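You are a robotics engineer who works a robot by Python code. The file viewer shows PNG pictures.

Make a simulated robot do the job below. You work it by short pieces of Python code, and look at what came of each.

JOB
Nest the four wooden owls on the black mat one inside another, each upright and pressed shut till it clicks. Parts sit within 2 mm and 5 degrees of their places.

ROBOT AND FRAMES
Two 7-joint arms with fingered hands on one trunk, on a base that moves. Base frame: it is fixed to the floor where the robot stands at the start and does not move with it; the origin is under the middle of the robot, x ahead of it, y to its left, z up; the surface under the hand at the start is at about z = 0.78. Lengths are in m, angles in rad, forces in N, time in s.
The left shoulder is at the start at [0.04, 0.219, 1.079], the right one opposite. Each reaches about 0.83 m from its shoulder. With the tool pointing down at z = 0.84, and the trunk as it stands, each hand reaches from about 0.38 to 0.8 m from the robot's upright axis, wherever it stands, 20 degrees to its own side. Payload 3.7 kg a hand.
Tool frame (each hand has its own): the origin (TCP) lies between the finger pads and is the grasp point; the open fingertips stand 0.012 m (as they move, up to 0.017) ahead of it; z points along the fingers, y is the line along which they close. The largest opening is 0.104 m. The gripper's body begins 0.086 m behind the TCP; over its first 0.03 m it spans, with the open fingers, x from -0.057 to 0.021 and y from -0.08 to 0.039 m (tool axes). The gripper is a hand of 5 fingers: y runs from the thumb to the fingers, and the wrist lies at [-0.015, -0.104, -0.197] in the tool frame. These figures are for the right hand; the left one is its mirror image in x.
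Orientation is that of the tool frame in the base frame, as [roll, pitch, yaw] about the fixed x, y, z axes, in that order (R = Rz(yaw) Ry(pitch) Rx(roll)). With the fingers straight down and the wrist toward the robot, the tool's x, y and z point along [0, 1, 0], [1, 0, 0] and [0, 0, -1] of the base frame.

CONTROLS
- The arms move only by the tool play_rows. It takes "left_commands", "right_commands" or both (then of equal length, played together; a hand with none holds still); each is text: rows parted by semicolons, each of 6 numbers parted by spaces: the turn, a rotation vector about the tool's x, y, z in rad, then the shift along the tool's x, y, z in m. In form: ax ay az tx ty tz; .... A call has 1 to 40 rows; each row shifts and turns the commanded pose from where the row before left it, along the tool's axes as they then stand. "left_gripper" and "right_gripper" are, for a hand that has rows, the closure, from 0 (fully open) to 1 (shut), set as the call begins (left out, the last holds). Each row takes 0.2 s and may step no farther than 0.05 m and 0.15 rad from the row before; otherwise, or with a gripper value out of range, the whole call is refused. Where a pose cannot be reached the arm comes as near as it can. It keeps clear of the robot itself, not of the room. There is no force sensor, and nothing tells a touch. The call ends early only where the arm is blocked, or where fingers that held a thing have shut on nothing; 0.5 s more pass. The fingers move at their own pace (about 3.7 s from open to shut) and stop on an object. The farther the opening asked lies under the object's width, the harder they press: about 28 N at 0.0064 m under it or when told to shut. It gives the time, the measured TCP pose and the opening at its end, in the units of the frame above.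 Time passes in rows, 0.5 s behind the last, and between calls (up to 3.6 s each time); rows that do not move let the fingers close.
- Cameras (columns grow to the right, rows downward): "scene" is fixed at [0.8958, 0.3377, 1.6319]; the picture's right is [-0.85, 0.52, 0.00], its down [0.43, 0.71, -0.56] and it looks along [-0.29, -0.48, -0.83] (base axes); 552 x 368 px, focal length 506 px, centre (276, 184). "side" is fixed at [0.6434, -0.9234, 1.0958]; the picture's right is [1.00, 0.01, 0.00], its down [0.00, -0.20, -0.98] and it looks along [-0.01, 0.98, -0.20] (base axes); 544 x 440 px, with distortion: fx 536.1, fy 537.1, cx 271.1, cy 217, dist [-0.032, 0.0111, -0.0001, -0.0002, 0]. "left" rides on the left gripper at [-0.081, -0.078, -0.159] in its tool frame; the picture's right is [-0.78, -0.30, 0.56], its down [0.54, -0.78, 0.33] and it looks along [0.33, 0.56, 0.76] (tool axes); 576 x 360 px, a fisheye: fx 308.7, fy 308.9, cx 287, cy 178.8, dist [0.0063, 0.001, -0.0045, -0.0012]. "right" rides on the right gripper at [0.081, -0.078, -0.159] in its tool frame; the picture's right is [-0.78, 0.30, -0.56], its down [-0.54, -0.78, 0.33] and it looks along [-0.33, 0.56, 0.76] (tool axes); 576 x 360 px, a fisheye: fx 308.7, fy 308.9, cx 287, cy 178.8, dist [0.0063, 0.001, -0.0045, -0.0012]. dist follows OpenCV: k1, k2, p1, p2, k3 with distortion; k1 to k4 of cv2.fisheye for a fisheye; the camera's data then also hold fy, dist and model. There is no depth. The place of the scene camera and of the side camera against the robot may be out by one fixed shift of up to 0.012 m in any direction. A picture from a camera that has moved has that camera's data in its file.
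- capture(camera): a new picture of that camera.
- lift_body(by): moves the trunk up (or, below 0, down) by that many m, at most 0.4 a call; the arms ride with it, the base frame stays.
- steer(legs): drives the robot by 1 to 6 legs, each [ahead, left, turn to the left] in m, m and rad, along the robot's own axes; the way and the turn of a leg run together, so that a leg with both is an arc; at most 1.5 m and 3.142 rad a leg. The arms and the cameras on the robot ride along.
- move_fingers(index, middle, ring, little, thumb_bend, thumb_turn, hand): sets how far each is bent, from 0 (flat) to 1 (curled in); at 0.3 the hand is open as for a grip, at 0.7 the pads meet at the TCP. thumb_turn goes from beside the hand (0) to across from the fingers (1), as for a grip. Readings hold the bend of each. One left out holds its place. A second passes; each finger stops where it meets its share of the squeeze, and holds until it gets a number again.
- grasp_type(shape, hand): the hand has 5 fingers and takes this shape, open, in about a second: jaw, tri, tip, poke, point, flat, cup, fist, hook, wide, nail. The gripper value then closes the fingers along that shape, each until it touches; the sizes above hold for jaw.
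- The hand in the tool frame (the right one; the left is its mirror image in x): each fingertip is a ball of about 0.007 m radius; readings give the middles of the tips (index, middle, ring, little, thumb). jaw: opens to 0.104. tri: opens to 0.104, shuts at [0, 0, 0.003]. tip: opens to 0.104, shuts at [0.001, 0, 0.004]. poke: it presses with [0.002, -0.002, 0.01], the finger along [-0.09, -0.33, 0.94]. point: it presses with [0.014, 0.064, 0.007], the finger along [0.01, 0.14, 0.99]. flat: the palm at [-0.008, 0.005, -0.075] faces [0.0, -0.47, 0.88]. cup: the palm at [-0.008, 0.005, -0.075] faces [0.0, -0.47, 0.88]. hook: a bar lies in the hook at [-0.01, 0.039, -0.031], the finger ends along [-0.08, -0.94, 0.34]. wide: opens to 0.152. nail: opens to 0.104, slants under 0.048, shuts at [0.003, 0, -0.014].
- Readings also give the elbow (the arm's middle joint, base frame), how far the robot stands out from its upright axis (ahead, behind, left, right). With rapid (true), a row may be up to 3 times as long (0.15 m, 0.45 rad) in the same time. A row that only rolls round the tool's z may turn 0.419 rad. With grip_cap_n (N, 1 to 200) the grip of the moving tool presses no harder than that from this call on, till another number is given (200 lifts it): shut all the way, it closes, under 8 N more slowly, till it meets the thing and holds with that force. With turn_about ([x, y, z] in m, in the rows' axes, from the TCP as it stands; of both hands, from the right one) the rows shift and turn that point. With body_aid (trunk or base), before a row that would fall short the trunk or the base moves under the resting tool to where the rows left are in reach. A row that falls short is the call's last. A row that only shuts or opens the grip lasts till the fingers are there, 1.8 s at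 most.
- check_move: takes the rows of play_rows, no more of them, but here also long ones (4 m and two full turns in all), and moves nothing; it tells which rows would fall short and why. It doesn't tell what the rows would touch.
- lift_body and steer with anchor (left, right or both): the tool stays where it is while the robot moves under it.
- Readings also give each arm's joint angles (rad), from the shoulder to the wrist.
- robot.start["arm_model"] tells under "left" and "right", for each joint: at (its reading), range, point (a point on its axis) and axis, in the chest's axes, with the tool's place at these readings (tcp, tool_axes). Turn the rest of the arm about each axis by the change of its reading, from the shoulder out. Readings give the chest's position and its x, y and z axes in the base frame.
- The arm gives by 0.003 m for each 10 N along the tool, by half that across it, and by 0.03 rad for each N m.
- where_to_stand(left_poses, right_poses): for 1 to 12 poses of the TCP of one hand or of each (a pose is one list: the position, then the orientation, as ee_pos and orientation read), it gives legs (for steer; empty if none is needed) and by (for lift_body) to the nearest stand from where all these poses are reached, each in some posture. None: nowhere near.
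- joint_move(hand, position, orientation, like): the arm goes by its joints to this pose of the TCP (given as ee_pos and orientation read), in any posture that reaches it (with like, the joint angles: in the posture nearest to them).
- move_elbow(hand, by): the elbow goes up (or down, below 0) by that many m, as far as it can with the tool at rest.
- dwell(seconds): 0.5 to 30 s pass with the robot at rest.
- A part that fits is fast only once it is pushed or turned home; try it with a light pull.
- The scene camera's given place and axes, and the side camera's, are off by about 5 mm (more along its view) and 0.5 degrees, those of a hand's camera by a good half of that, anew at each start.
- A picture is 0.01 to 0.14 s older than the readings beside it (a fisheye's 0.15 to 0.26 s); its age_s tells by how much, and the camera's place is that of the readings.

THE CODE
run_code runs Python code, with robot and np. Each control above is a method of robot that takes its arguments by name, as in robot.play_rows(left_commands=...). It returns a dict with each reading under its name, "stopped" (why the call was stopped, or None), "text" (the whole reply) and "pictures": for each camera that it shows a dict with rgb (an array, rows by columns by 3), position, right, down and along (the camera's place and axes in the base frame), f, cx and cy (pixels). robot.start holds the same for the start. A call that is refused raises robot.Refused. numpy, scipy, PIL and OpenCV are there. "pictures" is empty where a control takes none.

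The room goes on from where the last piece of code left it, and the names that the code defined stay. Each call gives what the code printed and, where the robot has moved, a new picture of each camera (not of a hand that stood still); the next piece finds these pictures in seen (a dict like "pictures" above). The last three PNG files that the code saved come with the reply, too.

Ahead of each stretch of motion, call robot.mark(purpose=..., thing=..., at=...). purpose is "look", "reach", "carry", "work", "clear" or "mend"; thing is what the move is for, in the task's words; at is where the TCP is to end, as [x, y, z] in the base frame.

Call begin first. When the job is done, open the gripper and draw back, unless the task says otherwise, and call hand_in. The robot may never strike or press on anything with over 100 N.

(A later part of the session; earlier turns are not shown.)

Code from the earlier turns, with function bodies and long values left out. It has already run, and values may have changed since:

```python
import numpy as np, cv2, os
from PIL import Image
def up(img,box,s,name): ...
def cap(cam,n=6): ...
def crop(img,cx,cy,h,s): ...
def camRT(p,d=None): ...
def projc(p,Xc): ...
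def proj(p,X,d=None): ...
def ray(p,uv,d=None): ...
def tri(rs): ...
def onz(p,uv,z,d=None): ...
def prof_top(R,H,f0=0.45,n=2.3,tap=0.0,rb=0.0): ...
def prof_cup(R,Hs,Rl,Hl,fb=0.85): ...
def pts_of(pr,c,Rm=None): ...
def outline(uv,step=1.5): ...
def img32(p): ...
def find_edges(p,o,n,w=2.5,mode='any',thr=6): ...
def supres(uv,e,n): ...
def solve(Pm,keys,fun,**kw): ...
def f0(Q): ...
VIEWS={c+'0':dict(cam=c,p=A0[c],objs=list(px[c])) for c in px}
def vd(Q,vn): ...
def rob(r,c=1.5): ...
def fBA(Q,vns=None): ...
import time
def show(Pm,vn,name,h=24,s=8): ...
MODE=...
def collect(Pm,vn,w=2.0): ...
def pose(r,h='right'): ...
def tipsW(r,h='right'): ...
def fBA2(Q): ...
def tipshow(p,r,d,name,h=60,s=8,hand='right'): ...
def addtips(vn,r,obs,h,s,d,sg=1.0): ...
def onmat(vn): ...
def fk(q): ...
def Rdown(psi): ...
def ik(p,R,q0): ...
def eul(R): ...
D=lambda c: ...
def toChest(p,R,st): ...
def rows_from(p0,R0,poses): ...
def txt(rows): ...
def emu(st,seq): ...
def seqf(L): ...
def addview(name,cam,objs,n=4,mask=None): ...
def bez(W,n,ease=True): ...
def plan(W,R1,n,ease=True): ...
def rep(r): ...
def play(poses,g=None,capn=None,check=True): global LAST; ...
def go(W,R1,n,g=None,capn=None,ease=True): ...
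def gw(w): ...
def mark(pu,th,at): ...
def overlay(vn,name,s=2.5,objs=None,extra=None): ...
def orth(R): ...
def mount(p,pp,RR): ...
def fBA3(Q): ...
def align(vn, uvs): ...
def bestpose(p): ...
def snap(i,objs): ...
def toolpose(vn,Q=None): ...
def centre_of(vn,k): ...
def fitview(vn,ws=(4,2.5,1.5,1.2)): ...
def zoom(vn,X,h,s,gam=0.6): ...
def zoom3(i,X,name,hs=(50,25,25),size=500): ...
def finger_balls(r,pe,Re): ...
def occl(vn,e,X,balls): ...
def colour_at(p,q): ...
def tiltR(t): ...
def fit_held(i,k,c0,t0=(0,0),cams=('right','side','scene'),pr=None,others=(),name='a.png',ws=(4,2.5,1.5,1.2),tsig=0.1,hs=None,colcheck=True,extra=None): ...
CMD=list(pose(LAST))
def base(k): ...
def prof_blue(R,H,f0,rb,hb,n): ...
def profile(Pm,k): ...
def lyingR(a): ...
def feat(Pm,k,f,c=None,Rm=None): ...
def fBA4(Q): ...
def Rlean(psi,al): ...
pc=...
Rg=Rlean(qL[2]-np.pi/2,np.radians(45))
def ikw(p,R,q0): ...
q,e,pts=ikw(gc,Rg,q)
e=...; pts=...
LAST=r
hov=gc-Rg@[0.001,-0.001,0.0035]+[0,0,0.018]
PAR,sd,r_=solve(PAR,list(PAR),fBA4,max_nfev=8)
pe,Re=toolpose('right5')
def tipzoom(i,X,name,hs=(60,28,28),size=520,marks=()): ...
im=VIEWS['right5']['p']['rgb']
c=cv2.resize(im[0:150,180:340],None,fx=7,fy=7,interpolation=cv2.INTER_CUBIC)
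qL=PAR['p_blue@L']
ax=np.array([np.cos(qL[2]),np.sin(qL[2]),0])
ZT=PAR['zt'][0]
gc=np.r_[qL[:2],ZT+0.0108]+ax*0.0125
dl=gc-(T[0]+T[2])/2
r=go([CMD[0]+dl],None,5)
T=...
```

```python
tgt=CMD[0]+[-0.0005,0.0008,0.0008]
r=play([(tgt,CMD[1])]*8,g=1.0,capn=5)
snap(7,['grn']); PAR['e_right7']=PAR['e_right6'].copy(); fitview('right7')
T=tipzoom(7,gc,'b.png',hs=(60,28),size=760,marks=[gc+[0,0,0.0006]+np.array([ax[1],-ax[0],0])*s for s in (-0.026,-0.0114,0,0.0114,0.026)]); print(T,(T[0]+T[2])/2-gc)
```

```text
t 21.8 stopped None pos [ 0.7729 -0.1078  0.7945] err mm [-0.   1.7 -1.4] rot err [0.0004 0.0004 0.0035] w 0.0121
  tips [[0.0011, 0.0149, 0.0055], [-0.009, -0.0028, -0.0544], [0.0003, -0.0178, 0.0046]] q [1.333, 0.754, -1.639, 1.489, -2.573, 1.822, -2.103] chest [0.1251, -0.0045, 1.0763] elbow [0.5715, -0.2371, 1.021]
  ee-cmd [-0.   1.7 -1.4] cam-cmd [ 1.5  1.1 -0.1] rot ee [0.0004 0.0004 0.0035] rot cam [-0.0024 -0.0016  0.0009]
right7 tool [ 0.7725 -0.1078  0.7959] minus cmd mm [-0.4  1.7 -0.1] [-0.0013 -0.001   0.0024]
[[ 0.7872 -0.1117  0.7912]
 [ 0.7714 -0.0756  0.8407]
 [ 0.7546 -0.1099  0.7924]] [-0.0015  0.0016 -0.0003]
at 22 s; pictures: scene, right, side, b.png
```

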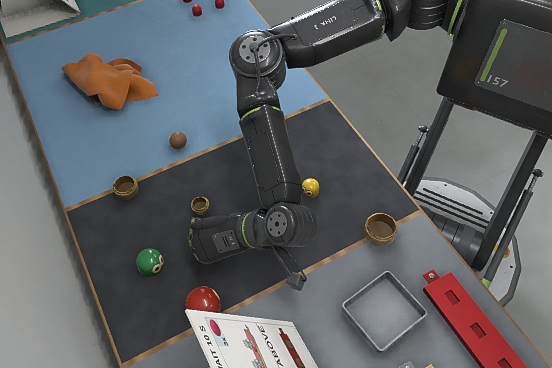

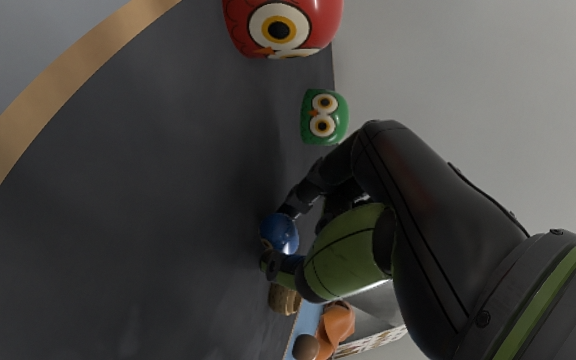

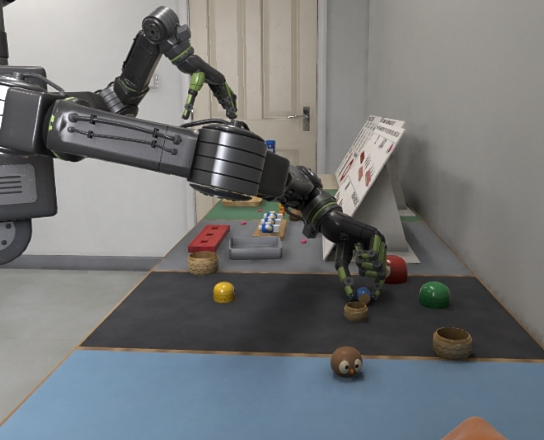

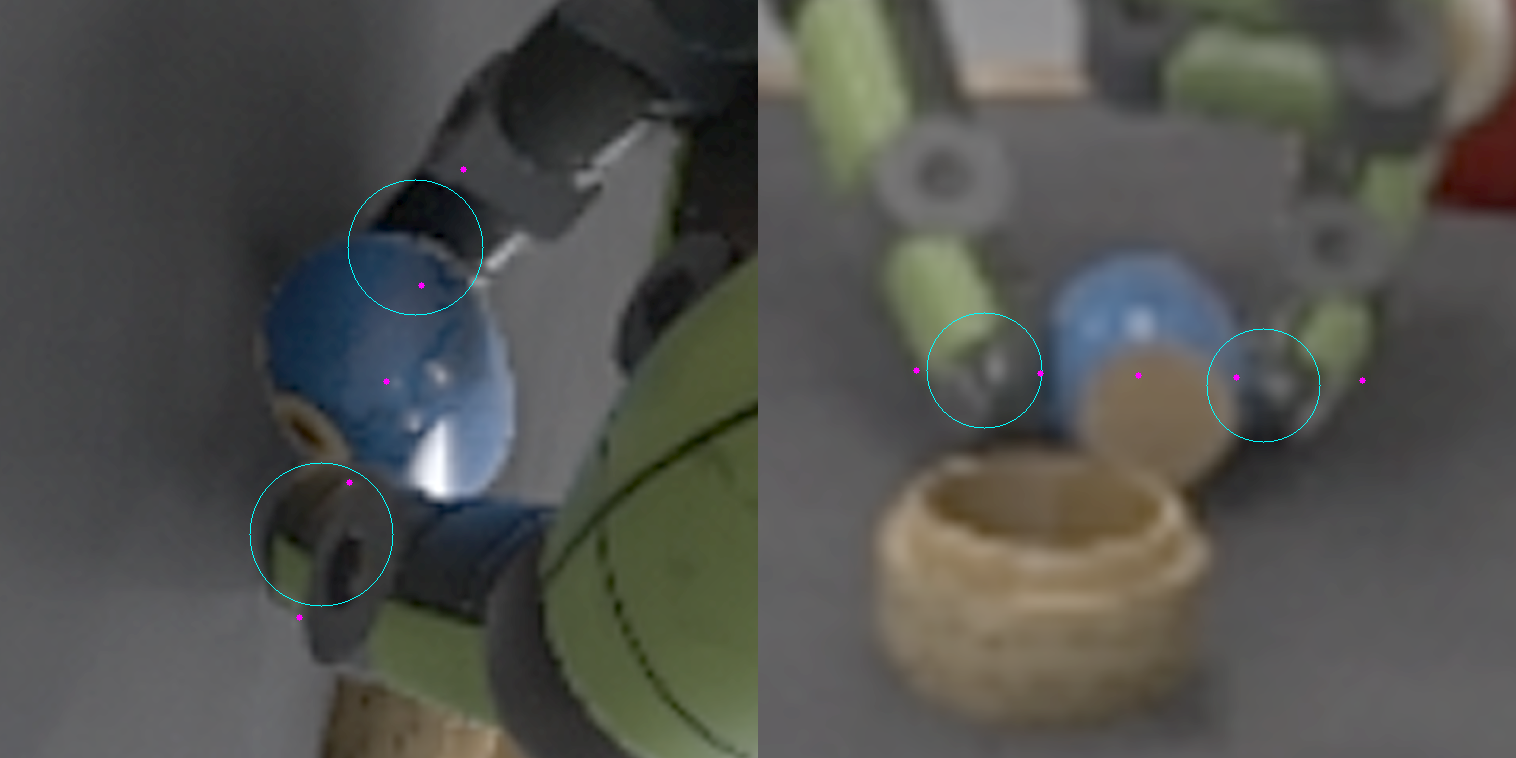

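```python
pe,Re=toolpose('right7')
ob=np.r_[qL[:2]+[0.001,0],ZT+0.0117]
hold=Re.T@(ob-pe); hax=Re.T@ax; print(hold,hax)
Rp=Rlean(np.radians(-8),np.radians(-45)); print(Rp@hax)
hov=np.r_[PAR['p_cS@2'],ZT+0.0217+0.009]-Rp@hold; print(hov)
mark('mend','smallest (blue) owl, upright into the small lower half',hov-[0,0,0.016])
p0=CMD[0].copy()
r=go([p0+[0,0,0.03],np.r_[p0[:2]*0.5+hov[:2]*0.5,0.842],hov+[0,0,0.009],hov],Rp,17)
```

```text
[-0.01    0.001   0.0141] [ 0.7062  0.0061 -0.708 ]
[ 0.0059 -0.0021  1.    ]
[ 0.7509 -0.1802  0.8291]
t 25.8 stopped None pos [ 0.7512 -0.1798  0.8285] err mm [ 0.3  0.4 -0.6] rot err [ 0.     -0.004  -0.0021] w 0.0121
  tips [[0.0011, 0.0149, 0.0055], [-0.0093, -0.0016, -0.057], [0.0003, -0.0178, 0.0046]] q [1.096, 1.679, -1.545, 1.829, -1.96, 0.162, -1.766] chest [0.1239, -0.0052, 1.0771] elbow [0.4053, -0.4606, 1.0866]
at 26 s; pictures: scene, right, side
```

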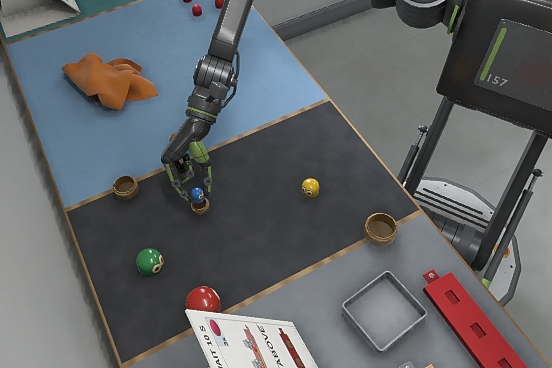

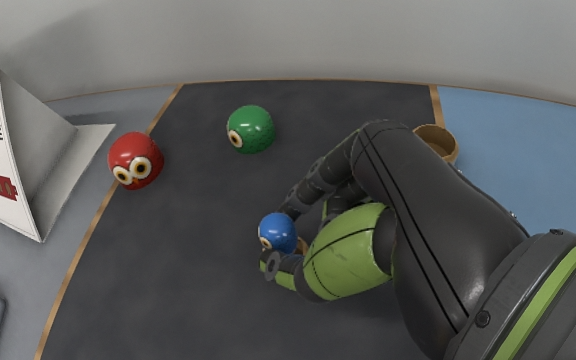

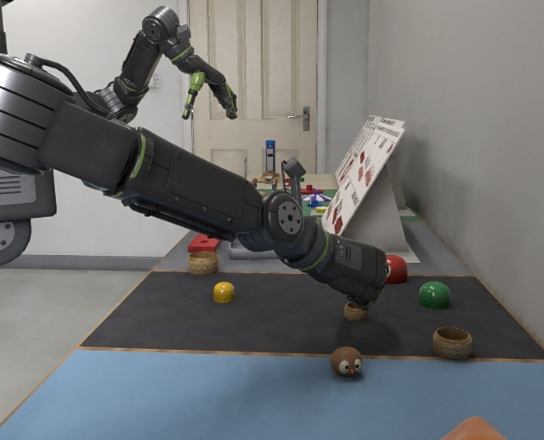

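```python
snap(8,['red','grn']); fitview('right8')
pe,Re=toolpose('right8')
a_=Re@hax
cb,tb_=fit_held(8,'blue',pe+Re@hold,(-a_[1],a_[0]),cams=('right','scene'),tsig=0.05,ws=(3,2,1.3))
print('pred',pe+Re@hold,'cup',PAR['p_cS@2'],'off mm',(cb[:2]-PAR['p_cS@2'])*1e3,'mid off',((cb+tiltR(tb_)[:,2]*0.01)[:2]-PAR['p_cS@2'])*1e3,'above rim',cb[2]-ZT-0.0217)
overlay('right8','b.png',objs=['red','grn','cM','cS@2'])
def zoomover(vn,X,h,s,objs):
    im,cc=zoom(vn,X,h,s)
    for k in objs:
        for f in (['sil','rim'] if k[0]=='c' else ['sil']):
            o,n=outline(proj(VIEWS[vn]['p'],feat(PAR,k,f),vd(PAR,vn)),0.3); cv2.polylines(im,[np.round((o-cc+h)*s).astype(np.int32)],True,(0,255,255),1)
    return im
Image.fromarray(zoomover('scene8',cb,24,16,['cS@2'])).save('c.png')
```

```text
ee-cmd [ 0.3  0.4 -0.6] cam-cmd [-0.9 -0.1 -0.8] rot ee [ 0.     -0.004  -0.0021] rot cam [-0.0004 -0.0024 -0.0044]
right8 tool [ 0.7521 -0.1809  0.8292] minus cmd mm [ 1.3 -0.7  0.1] [ 0.0003 -0.0057 -0.0052]
blue base centre [ 0.7523 -0.1781  0.8147] sd [0.0007 0.0003 0.0003] tilt deg [ 0.8333 -1.3657] sd [1.2307 2.1771] | in tool [-0.0083 -0.0003  0.0122] axis [ 0.6951 -0.0159 -0.7188]
pred [ 0.7537 -0.1782  0.8121] cup [ 0.7523 -0.1775] off mm [ 0.0629 -0.6052] mid off [-0.1754 -0.7506] above rim 0.011694802974158865
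at 26 s; pictures: a.png, b.png, c.png
```

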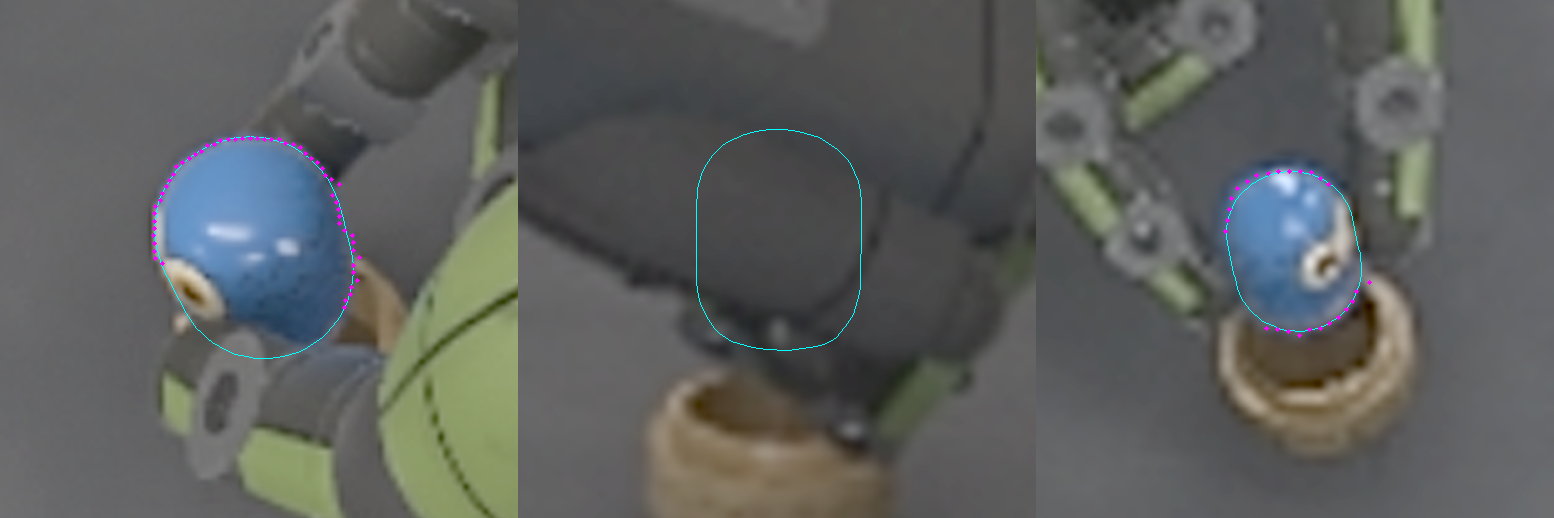

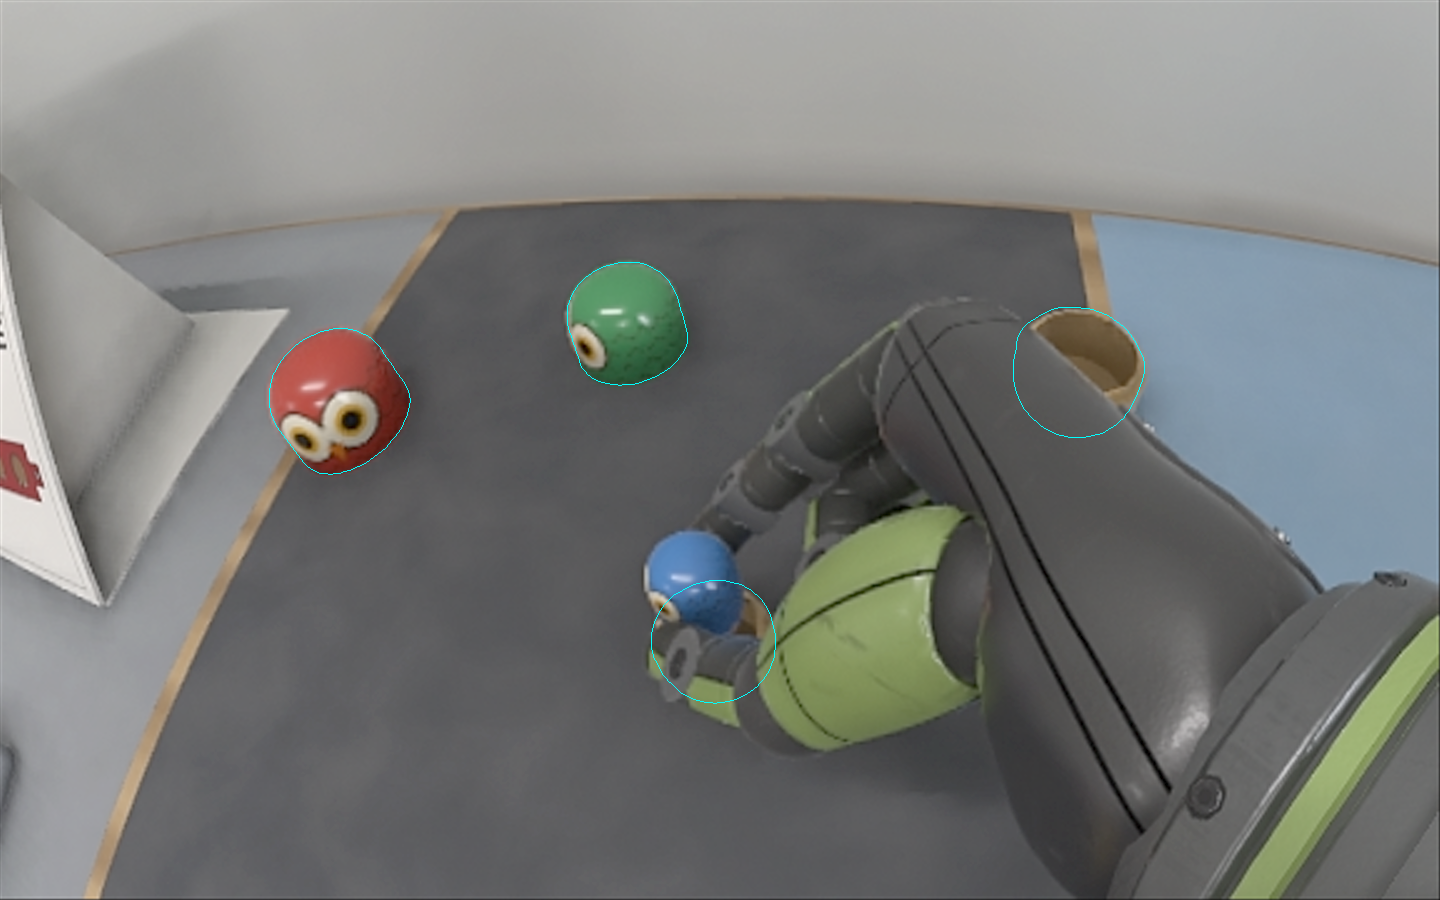

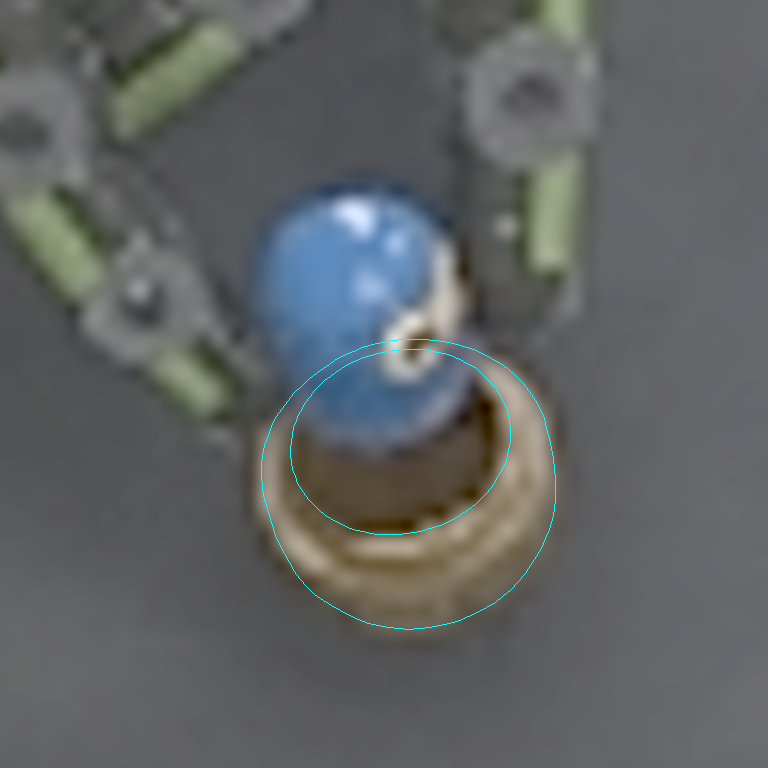

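```python
r=go([CMD[0]+[-0.0003,0.0007,-0.0160]],None,6)
snap(9,['red','grn']); PAR['e_right9']=PAR['e_right8'].copy(); fitview('right9')
pe,Re=toolpose('right9'); hold=np.array([-0.009,0.0002,0.013])
a_=Re@hax
cb,tb_=fit_held(9,'blue',pe+Re@hold,(-a_[1],a_[0]),cams=('right','scene'),tsig=0.05,ws=(3,2,1.3))
print('pred',pe+Re@hold,'cup',PAR['p_cS@2'],'off mm',(cb[:2]-PAR['p_cS@2'])*1e3,'mid off',((cb+tiltR(tb_)[:,2]*0.01)[:2]-PAR['p_cS@2'])*1e3,'above rim',cb[2]-ZT-0.0217)
Image.fromarray(np.hstack([zoomover('scene9',cb,24,15,['cS@2']),zoomover('side9',cb,24,15,['cS@2'])])).save('c.png')
```

```text
t 27.9 stopped None pos [ 0.7518 -0.1778  0.8112] err mm [ 1.2  1.7 -1.9] rot err [ 0.     -0.004  -0.0021] w 0.0121
  tips [[0.0011, 0.0149, 0.0055], [-0.0093, -0.0016, -0.057], [0.0003, -0.0178, 0.0046]] q [1.127, 1.651, -1.62, 1.81, -2.15, 0.129, -1.588] chest [0.1239, -0.0051, 1.0771] elbow [0.4099, -0.4566, 1.0797]
  ee-cmd [ 1.2  1.7 -1.9] cam-cmd [-0.5  0.9 -0.8] rot ee [ 0.     -0.004  -0.0021] rot cam [-0.0021 -0.0032 -0.0037]
right9 tool [ 0.7527 -0.1789  0.8121] minus cmd mm [ 2.1  0.6 -1. ] [-0.0004 -0.0056 -0.0049]
blue base centre [ 0.7524 -0.1762  0.7977] sd [0.0007 0.0004 0.0004] tilt deg [ 0.4104 -0.2876] sd [1.3458 2.3688] | in tool [-0.0083 -0.0008  0.012 ] axis [ 0.7018  0.0017 -0.7123]
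pred [ 0.7534 -0.1761  0.7965] cup [ 0.7523 -0.1775] off mm [0.1029 1.229 ] mid off [0.0527 1.1574] above rim -0.005322489223860975
at 28 s; pictures: scene, right, side, a.png, c.png
```

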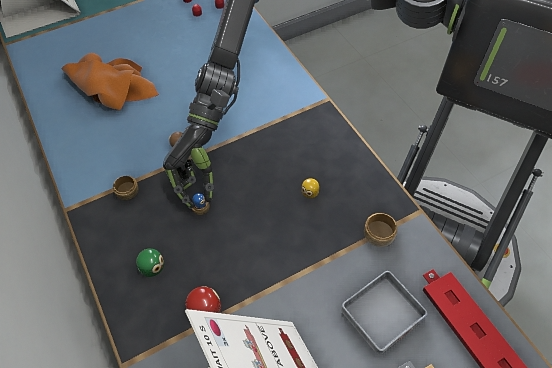

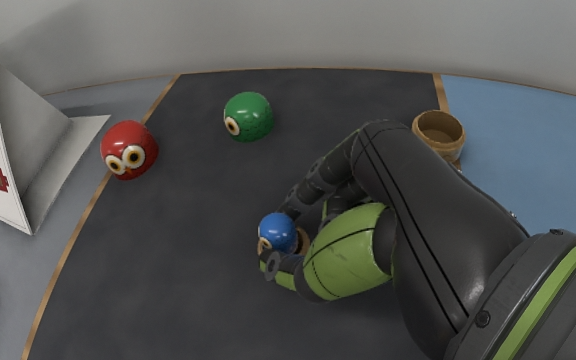

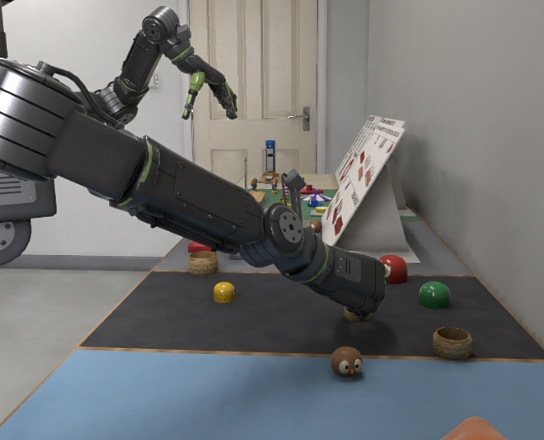

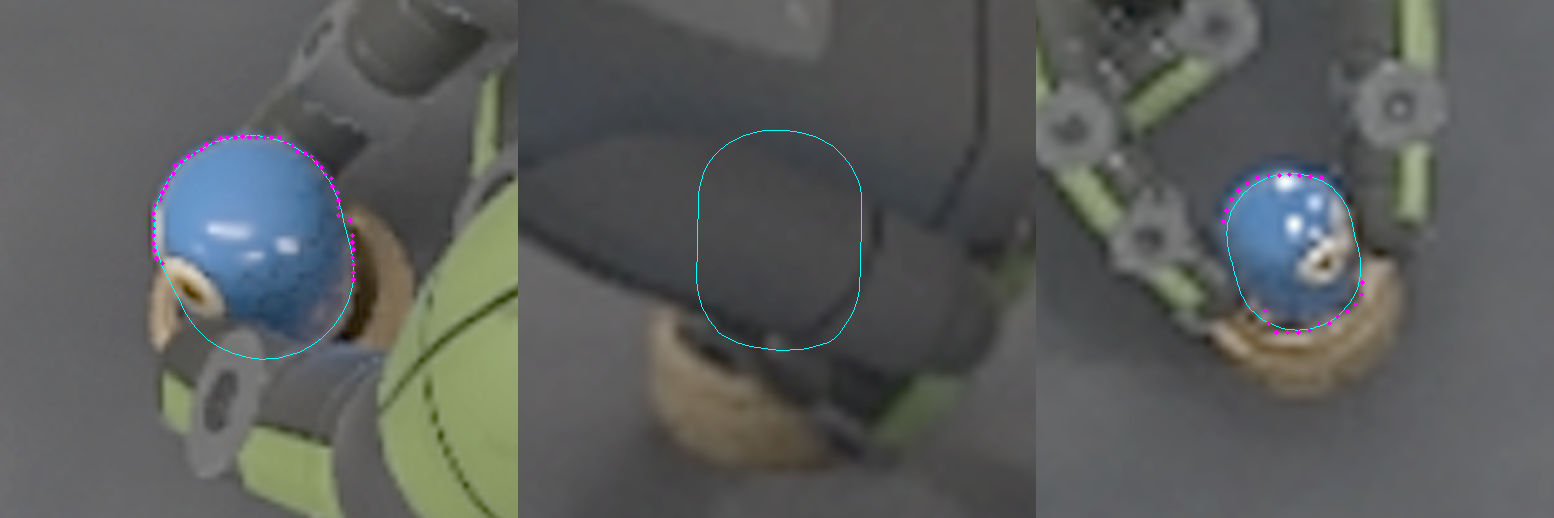

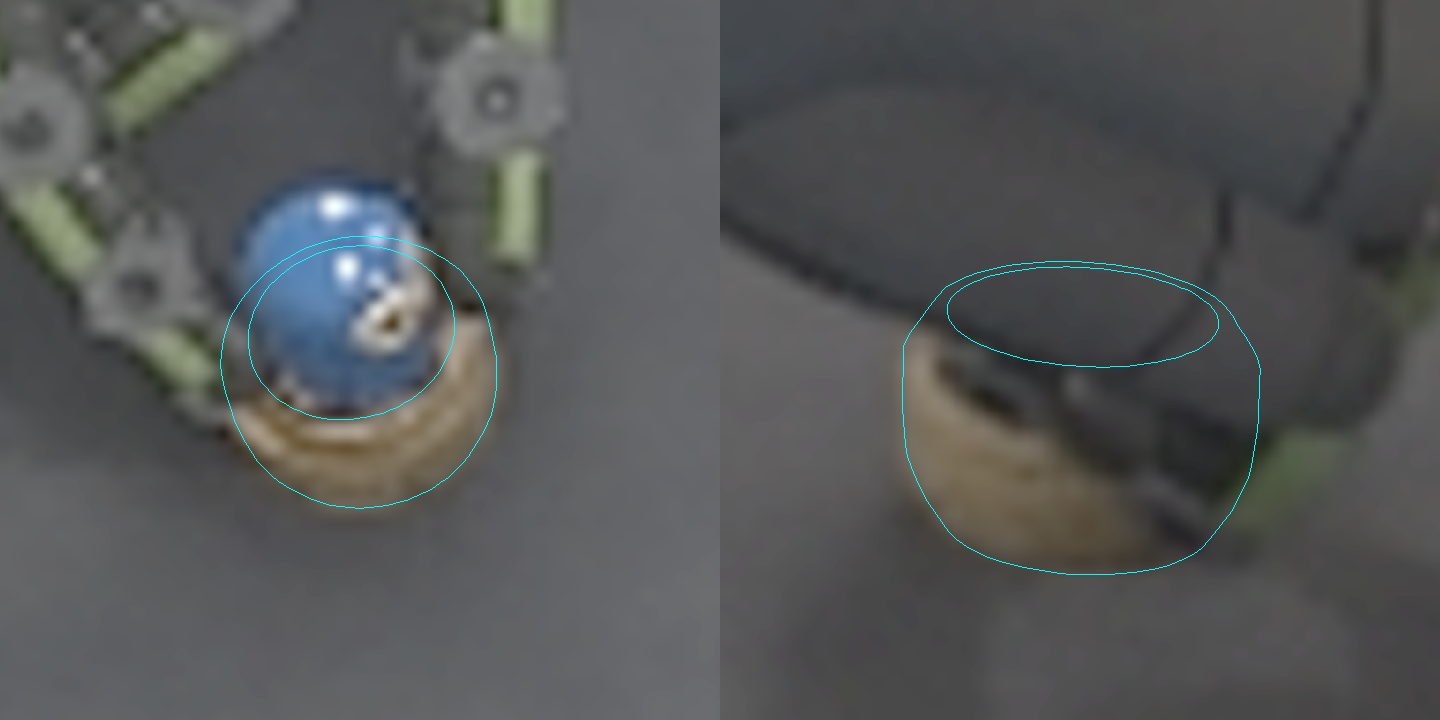

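```python
p0=CMD[0].copy(); p1=p0+[-0.03,0.0,0.045]
mark('clear','smallest (blue) owl',p1)
r=play([(p0+[0,-0.0004,0],CMD[1])]*4,g=gw(0.036))
r=go([p0+[0,0,0.03],p1],Rlean(np.radians(5),np.radians(-18)),6,g=gw(0.06))
snap(10,['red','grn']); fitview('right10')
zoom3(10,np.r_[PAR['p_cS@2'],0.797],'a.png',hs=(36,18,18))
```

```text
t 29.7 stopped None pos [ 0.7504 -0.179   0.812 ] err mm [-0.2  0.9 -1.1] rot err [ 0.     -0.004  -0.0021] w 0.0371
  tips [[0.0001, 0.0259, 0.0044], [-0.009, -0.0049, -0.0478], [0.0003, -0.026, 0.0027]] q [1.126, 1.653, -1.62, 1.81, -2.15, 0.126, -1.588] chest [0.1239, -0.0051, 1.0771] elbow [0.4099, -0.4566, 1.0797]
t 31.3 stopped None pos [ 0.7226 -0.1787  0.8577] err mm [ 2.   0.8 -0.4] rot err [-0.0051 -0.001   0.0018] w 0.0599
  tips [[-0.0001, 0.0372, 0.0045], [-0.009, -0.0049, -0.0478], [-0.0001, -0.038, 0.0027]] q [1.157, 1.663, -1.307, 1.969, -1.916, 0.768, -2.152] chest [0.1239, -0.005, 1.0771] elbow [0.4102, -0.4603, 1.0861]
  ee-cmd [ 2.   0.8 -0.4] cam-cmd [ 0.6 -0.1  0.3] rot ee [-0.0051 -0.001   0.0018] rot cam [-0.0052  0.0003  0.0016]
right10 tool [ 0.7231 -0.1792  0.8583] minus cmd mm [2.5 0.3 0.2] [ 0.0013 -0.0008 -0.0061]
at 31 s; pictures: scene, right, side, a.png
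```

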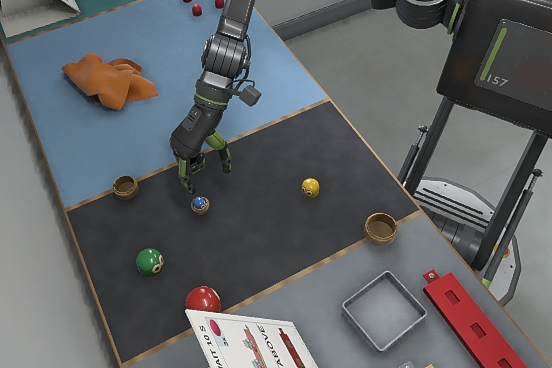

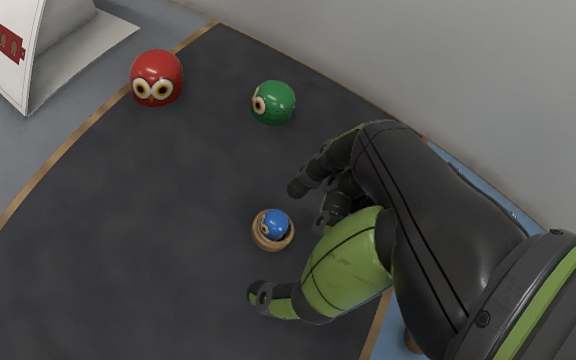

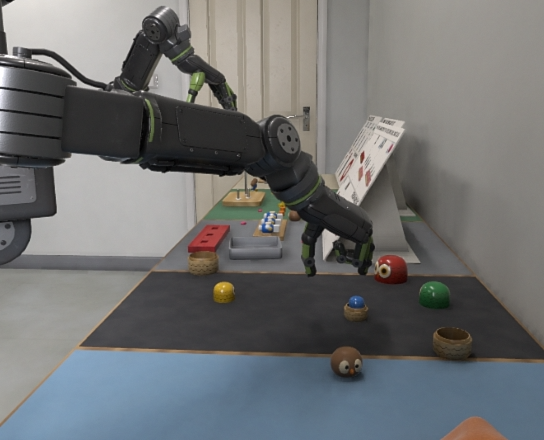

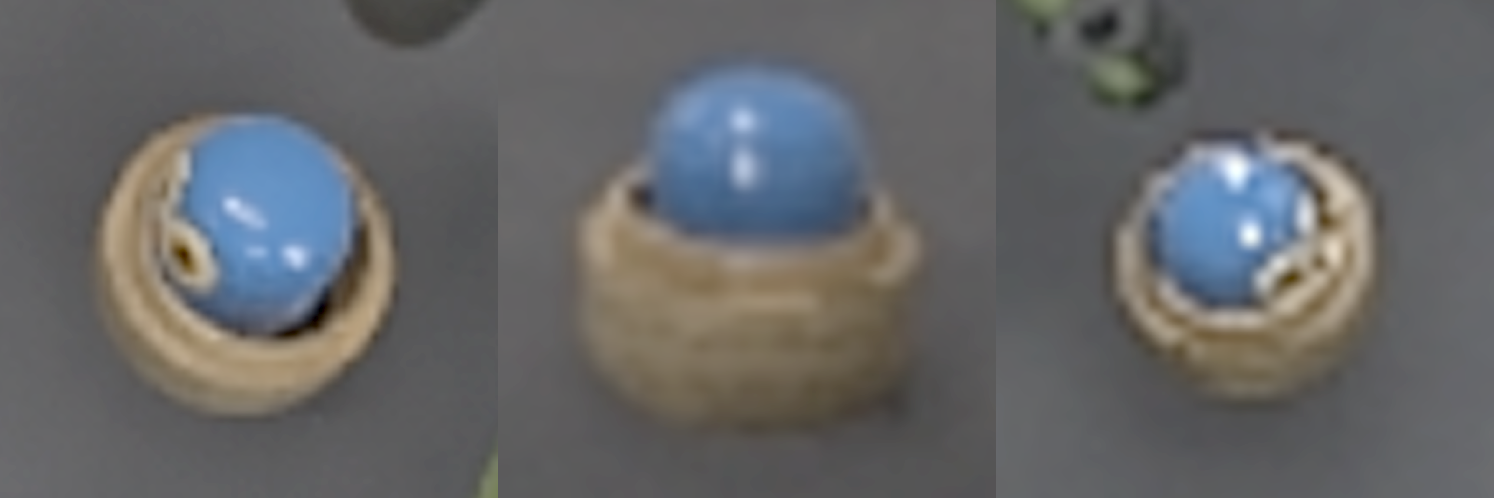

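```python
PAR['p_cS@3']=PAR['p_cS@2'].copy(); MODE['cS@3']='down'
def inside(vn,X,e,margin=1.5):
    o,n=outline(proj(VIEWS[vn]['p'],X,vd(PAR,vn)),0.5)
    return np.max(e@n.T-np.sum(o*n,1),1)<margin
Xblue=pts_of(profile(PAR,'blue')[7:],np.r_[PAR['p_cS@2']+[0,0.001],ZT+0.003])
for c in ('right','side','scene'):
    vn=c+'10'; VIEWS[vn]['objs']=VIEWS[vn]['objs']+['cS@3']
    VIEWS[vn]['mask']=(lambda vn:lambda k,e:~inside(vn,Xblue,e) if k[0]=='c' else np.ones(len(e),bool))(vn)
for w in (2.5,1.5):
    for c in ('right','side','scene'): collect(PAR,c+'10',w)
    PAR=solve(PAR,['p_cS@3'],lambda Q:fBA(Q,['right10','side10','scene10']),max_nfev=8)[0]
t=time.time(); PAR,sd,r_=solve(PAR,list(PAR),fBA4,max_nfev=6); print(time.time()-t)
for k in ['zt','s_cS','p_cS@2','p_cS@3','p_yel','d_right','d_side','d_scene']: print(k,PAR[k],sd[k])
ZT=PAR['zt'][0]
show(PAR,'right10','b.png',36,5)
def upper(i,z0,X):
    def f(c,e,n):
        vn='%s%s'%(c,i); a=proj(VIEWS[vn]['p'],np.array([np.r_[X,z0],np.r_[X,z0+0.01]]),vd(PAR,vn)); u=(a[1]-a[0])/np.linalg.norm(a[1]-a[0])
        return n@u>-0.05
    return f
cb,tb_=fit_held(10,'blue',np.r_[PAR['p_cS@3'],ZT+0.003],tsig=0.0005,ws=(3,2,1.3),extra=upper(10,0.80,PAR['p_cS@3']))
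offb=(cb[:2]-PAR['p_cS@3'])*1e3; print('blue off mm',offb,'floor',cb[2]-ZT)
if np.linalg.norm(offb)<1.8 and cb[2]-ZT<0.0045:
    Ry=Rdown(np.radians(58)); ty=np.r_[PAR['p_yel'],ZT+0.0155]
    mark('reach','yellow upper half',ty)
    print(robot.check_move(right_commands=txt(rows_from(*CMD,[(ty+[0,0,0.04],Ry),(ty,Ry)])))['text'])
    r=robot.grasp_type(shape='tri',hand='right'); LAST=r
    r=go([np.r_[ty[:2]+[0.02,-0.01],0.855],ty+[0,0,0.028]],Ry,12,g=gw(0.054))
```

```text
9.594470024108887
zt [0.7818] [0.0004]
s_cS [0.0174 0.0169 0.0147 0.0213 0.0132] [0.0001 0.0003 0.0002 0.0002 0.0001]
p_cS@2 [ 0.7523 -0.1773] [0.0005 0.0005]
p_cS@3 [ 0.7521 -0.1772] [0.0005 0.0005]
p_yel [ 0.5485 -0.0983] [0.0005 0.0006]
d_right [ 0.0031 -0.0047  0.0003  0.002   0.0025  0.0036] [0.0016 0.0014 0.0013 0.0004 0.0005 0.0005]
d_side [-0.0111 -0.0081  0.0046  0.0022 -0.0012 -0.0001] [0.0011 0.0017 0.0009 0.0016 0.001  0.0017]
d_scene [ 0.0097 -0.0032  0.0104  0.0051  0.0104  0.0012] [0.0024 0.0025 0.0015 0.0024 0.0023 0.0016]
blue base centre [ 0.7531 -0.1753  0.7877] sd [0.0002 0.0002 0.0002] tilt deg [ 0. -0.] sd [0.0286 0.0286] | in tool [-0.0205  0.03    0.0669] axis [ 0.3096  0.0004 -0.9509]
blue off mm [1.0344 1.8923] floor 0.005895372723595416
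at 31 s; pictures: b.png, a.png
```

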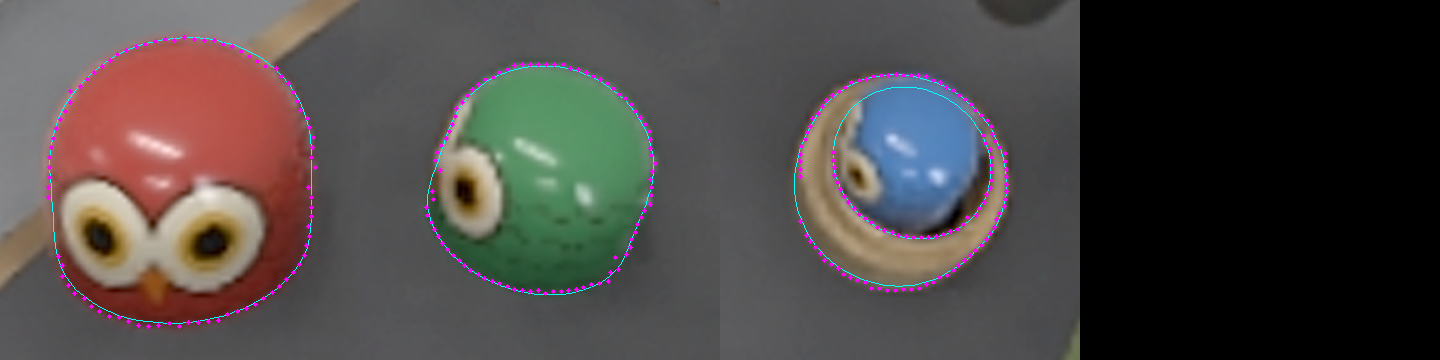

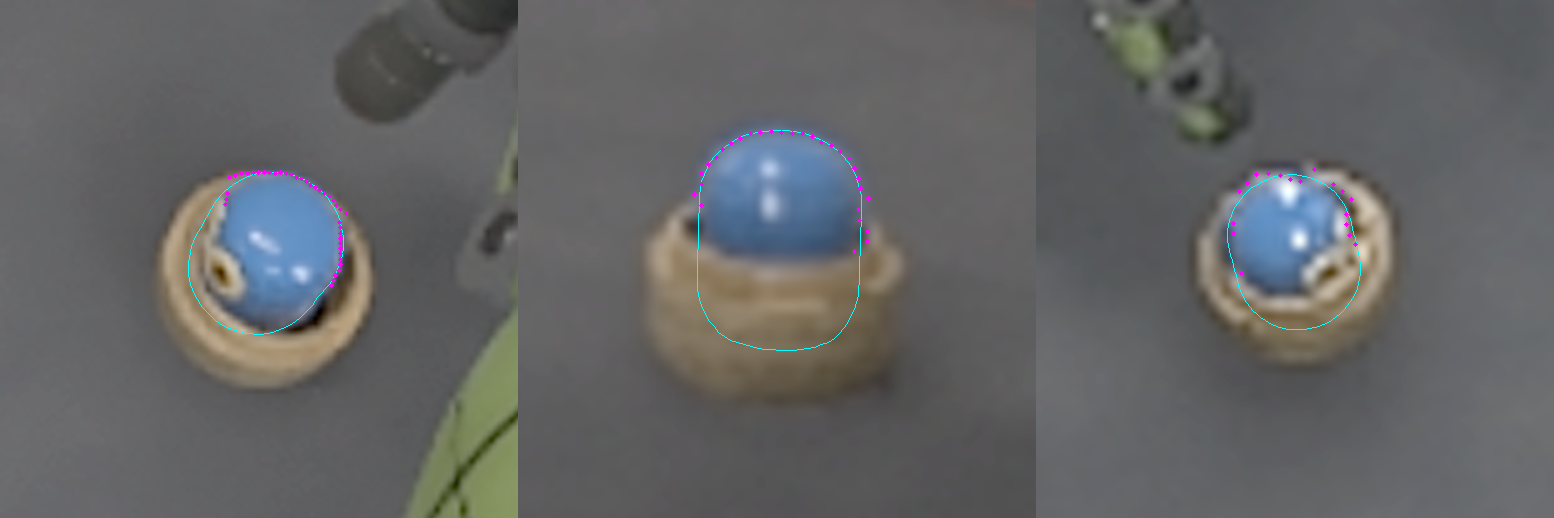

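```python
def floorshow(vn,k,h,hs,size=500,rr=None):
    c=np.r_[PAR['p_'+k],ZT]; s=size/2/h; im,cc=zoom(vn,c+[0,0,0.015],h,s,1.0)
    g=im.astype(float); g=np.clip((g-35)*2.6,0,255).astype(np.uint8); raw=g.copy()
    for z,col in zip(hs,[(0,255,255),(255,0,255),(0,255,0)]):
        o,n=outline(proj(VIEWS[vn]['p'],pts_of([(rr or PAR['s_'+base(k)][4],z)],c),vd(PAR,vn)),0.3); cv2.polylines(g,[np.round((o-cc+h)*s).astype(np.int32)],True,col,1)
    return np.vstack([raw[:size-2,:size-2],g[:size-2,:size-2]])
Image.fromarray(np.hstack([floorshow('right4','cS@2',26,(0.003,0.006)),floorshow('scene0','cS',12,(0.003,0.006)),floorshow('right0','cS',14,(0.003,0.006))])).save('a.png')
Image.fromarray(np.hstack([floorshow('right9','cM',32,(0.003,0.006)),floorshow('scene0','cM',15,(0.003,0.006)),floorshow('scene0','cL',19,(0.003,0.006))])).save('b.png')
im,cc=zoom('right10',np.r_[PAR['p_cS@3'],0.80],25,16,0.7); im2,cc=zoom('side10',np.r_[PAR['p_cS@3'],0.80],16,25,0.7)
Image.fromarray(np.hstack([im,im2])).save('c.png')
```

```text
at 31 s; pictures: a.png, b.png, c.png
```

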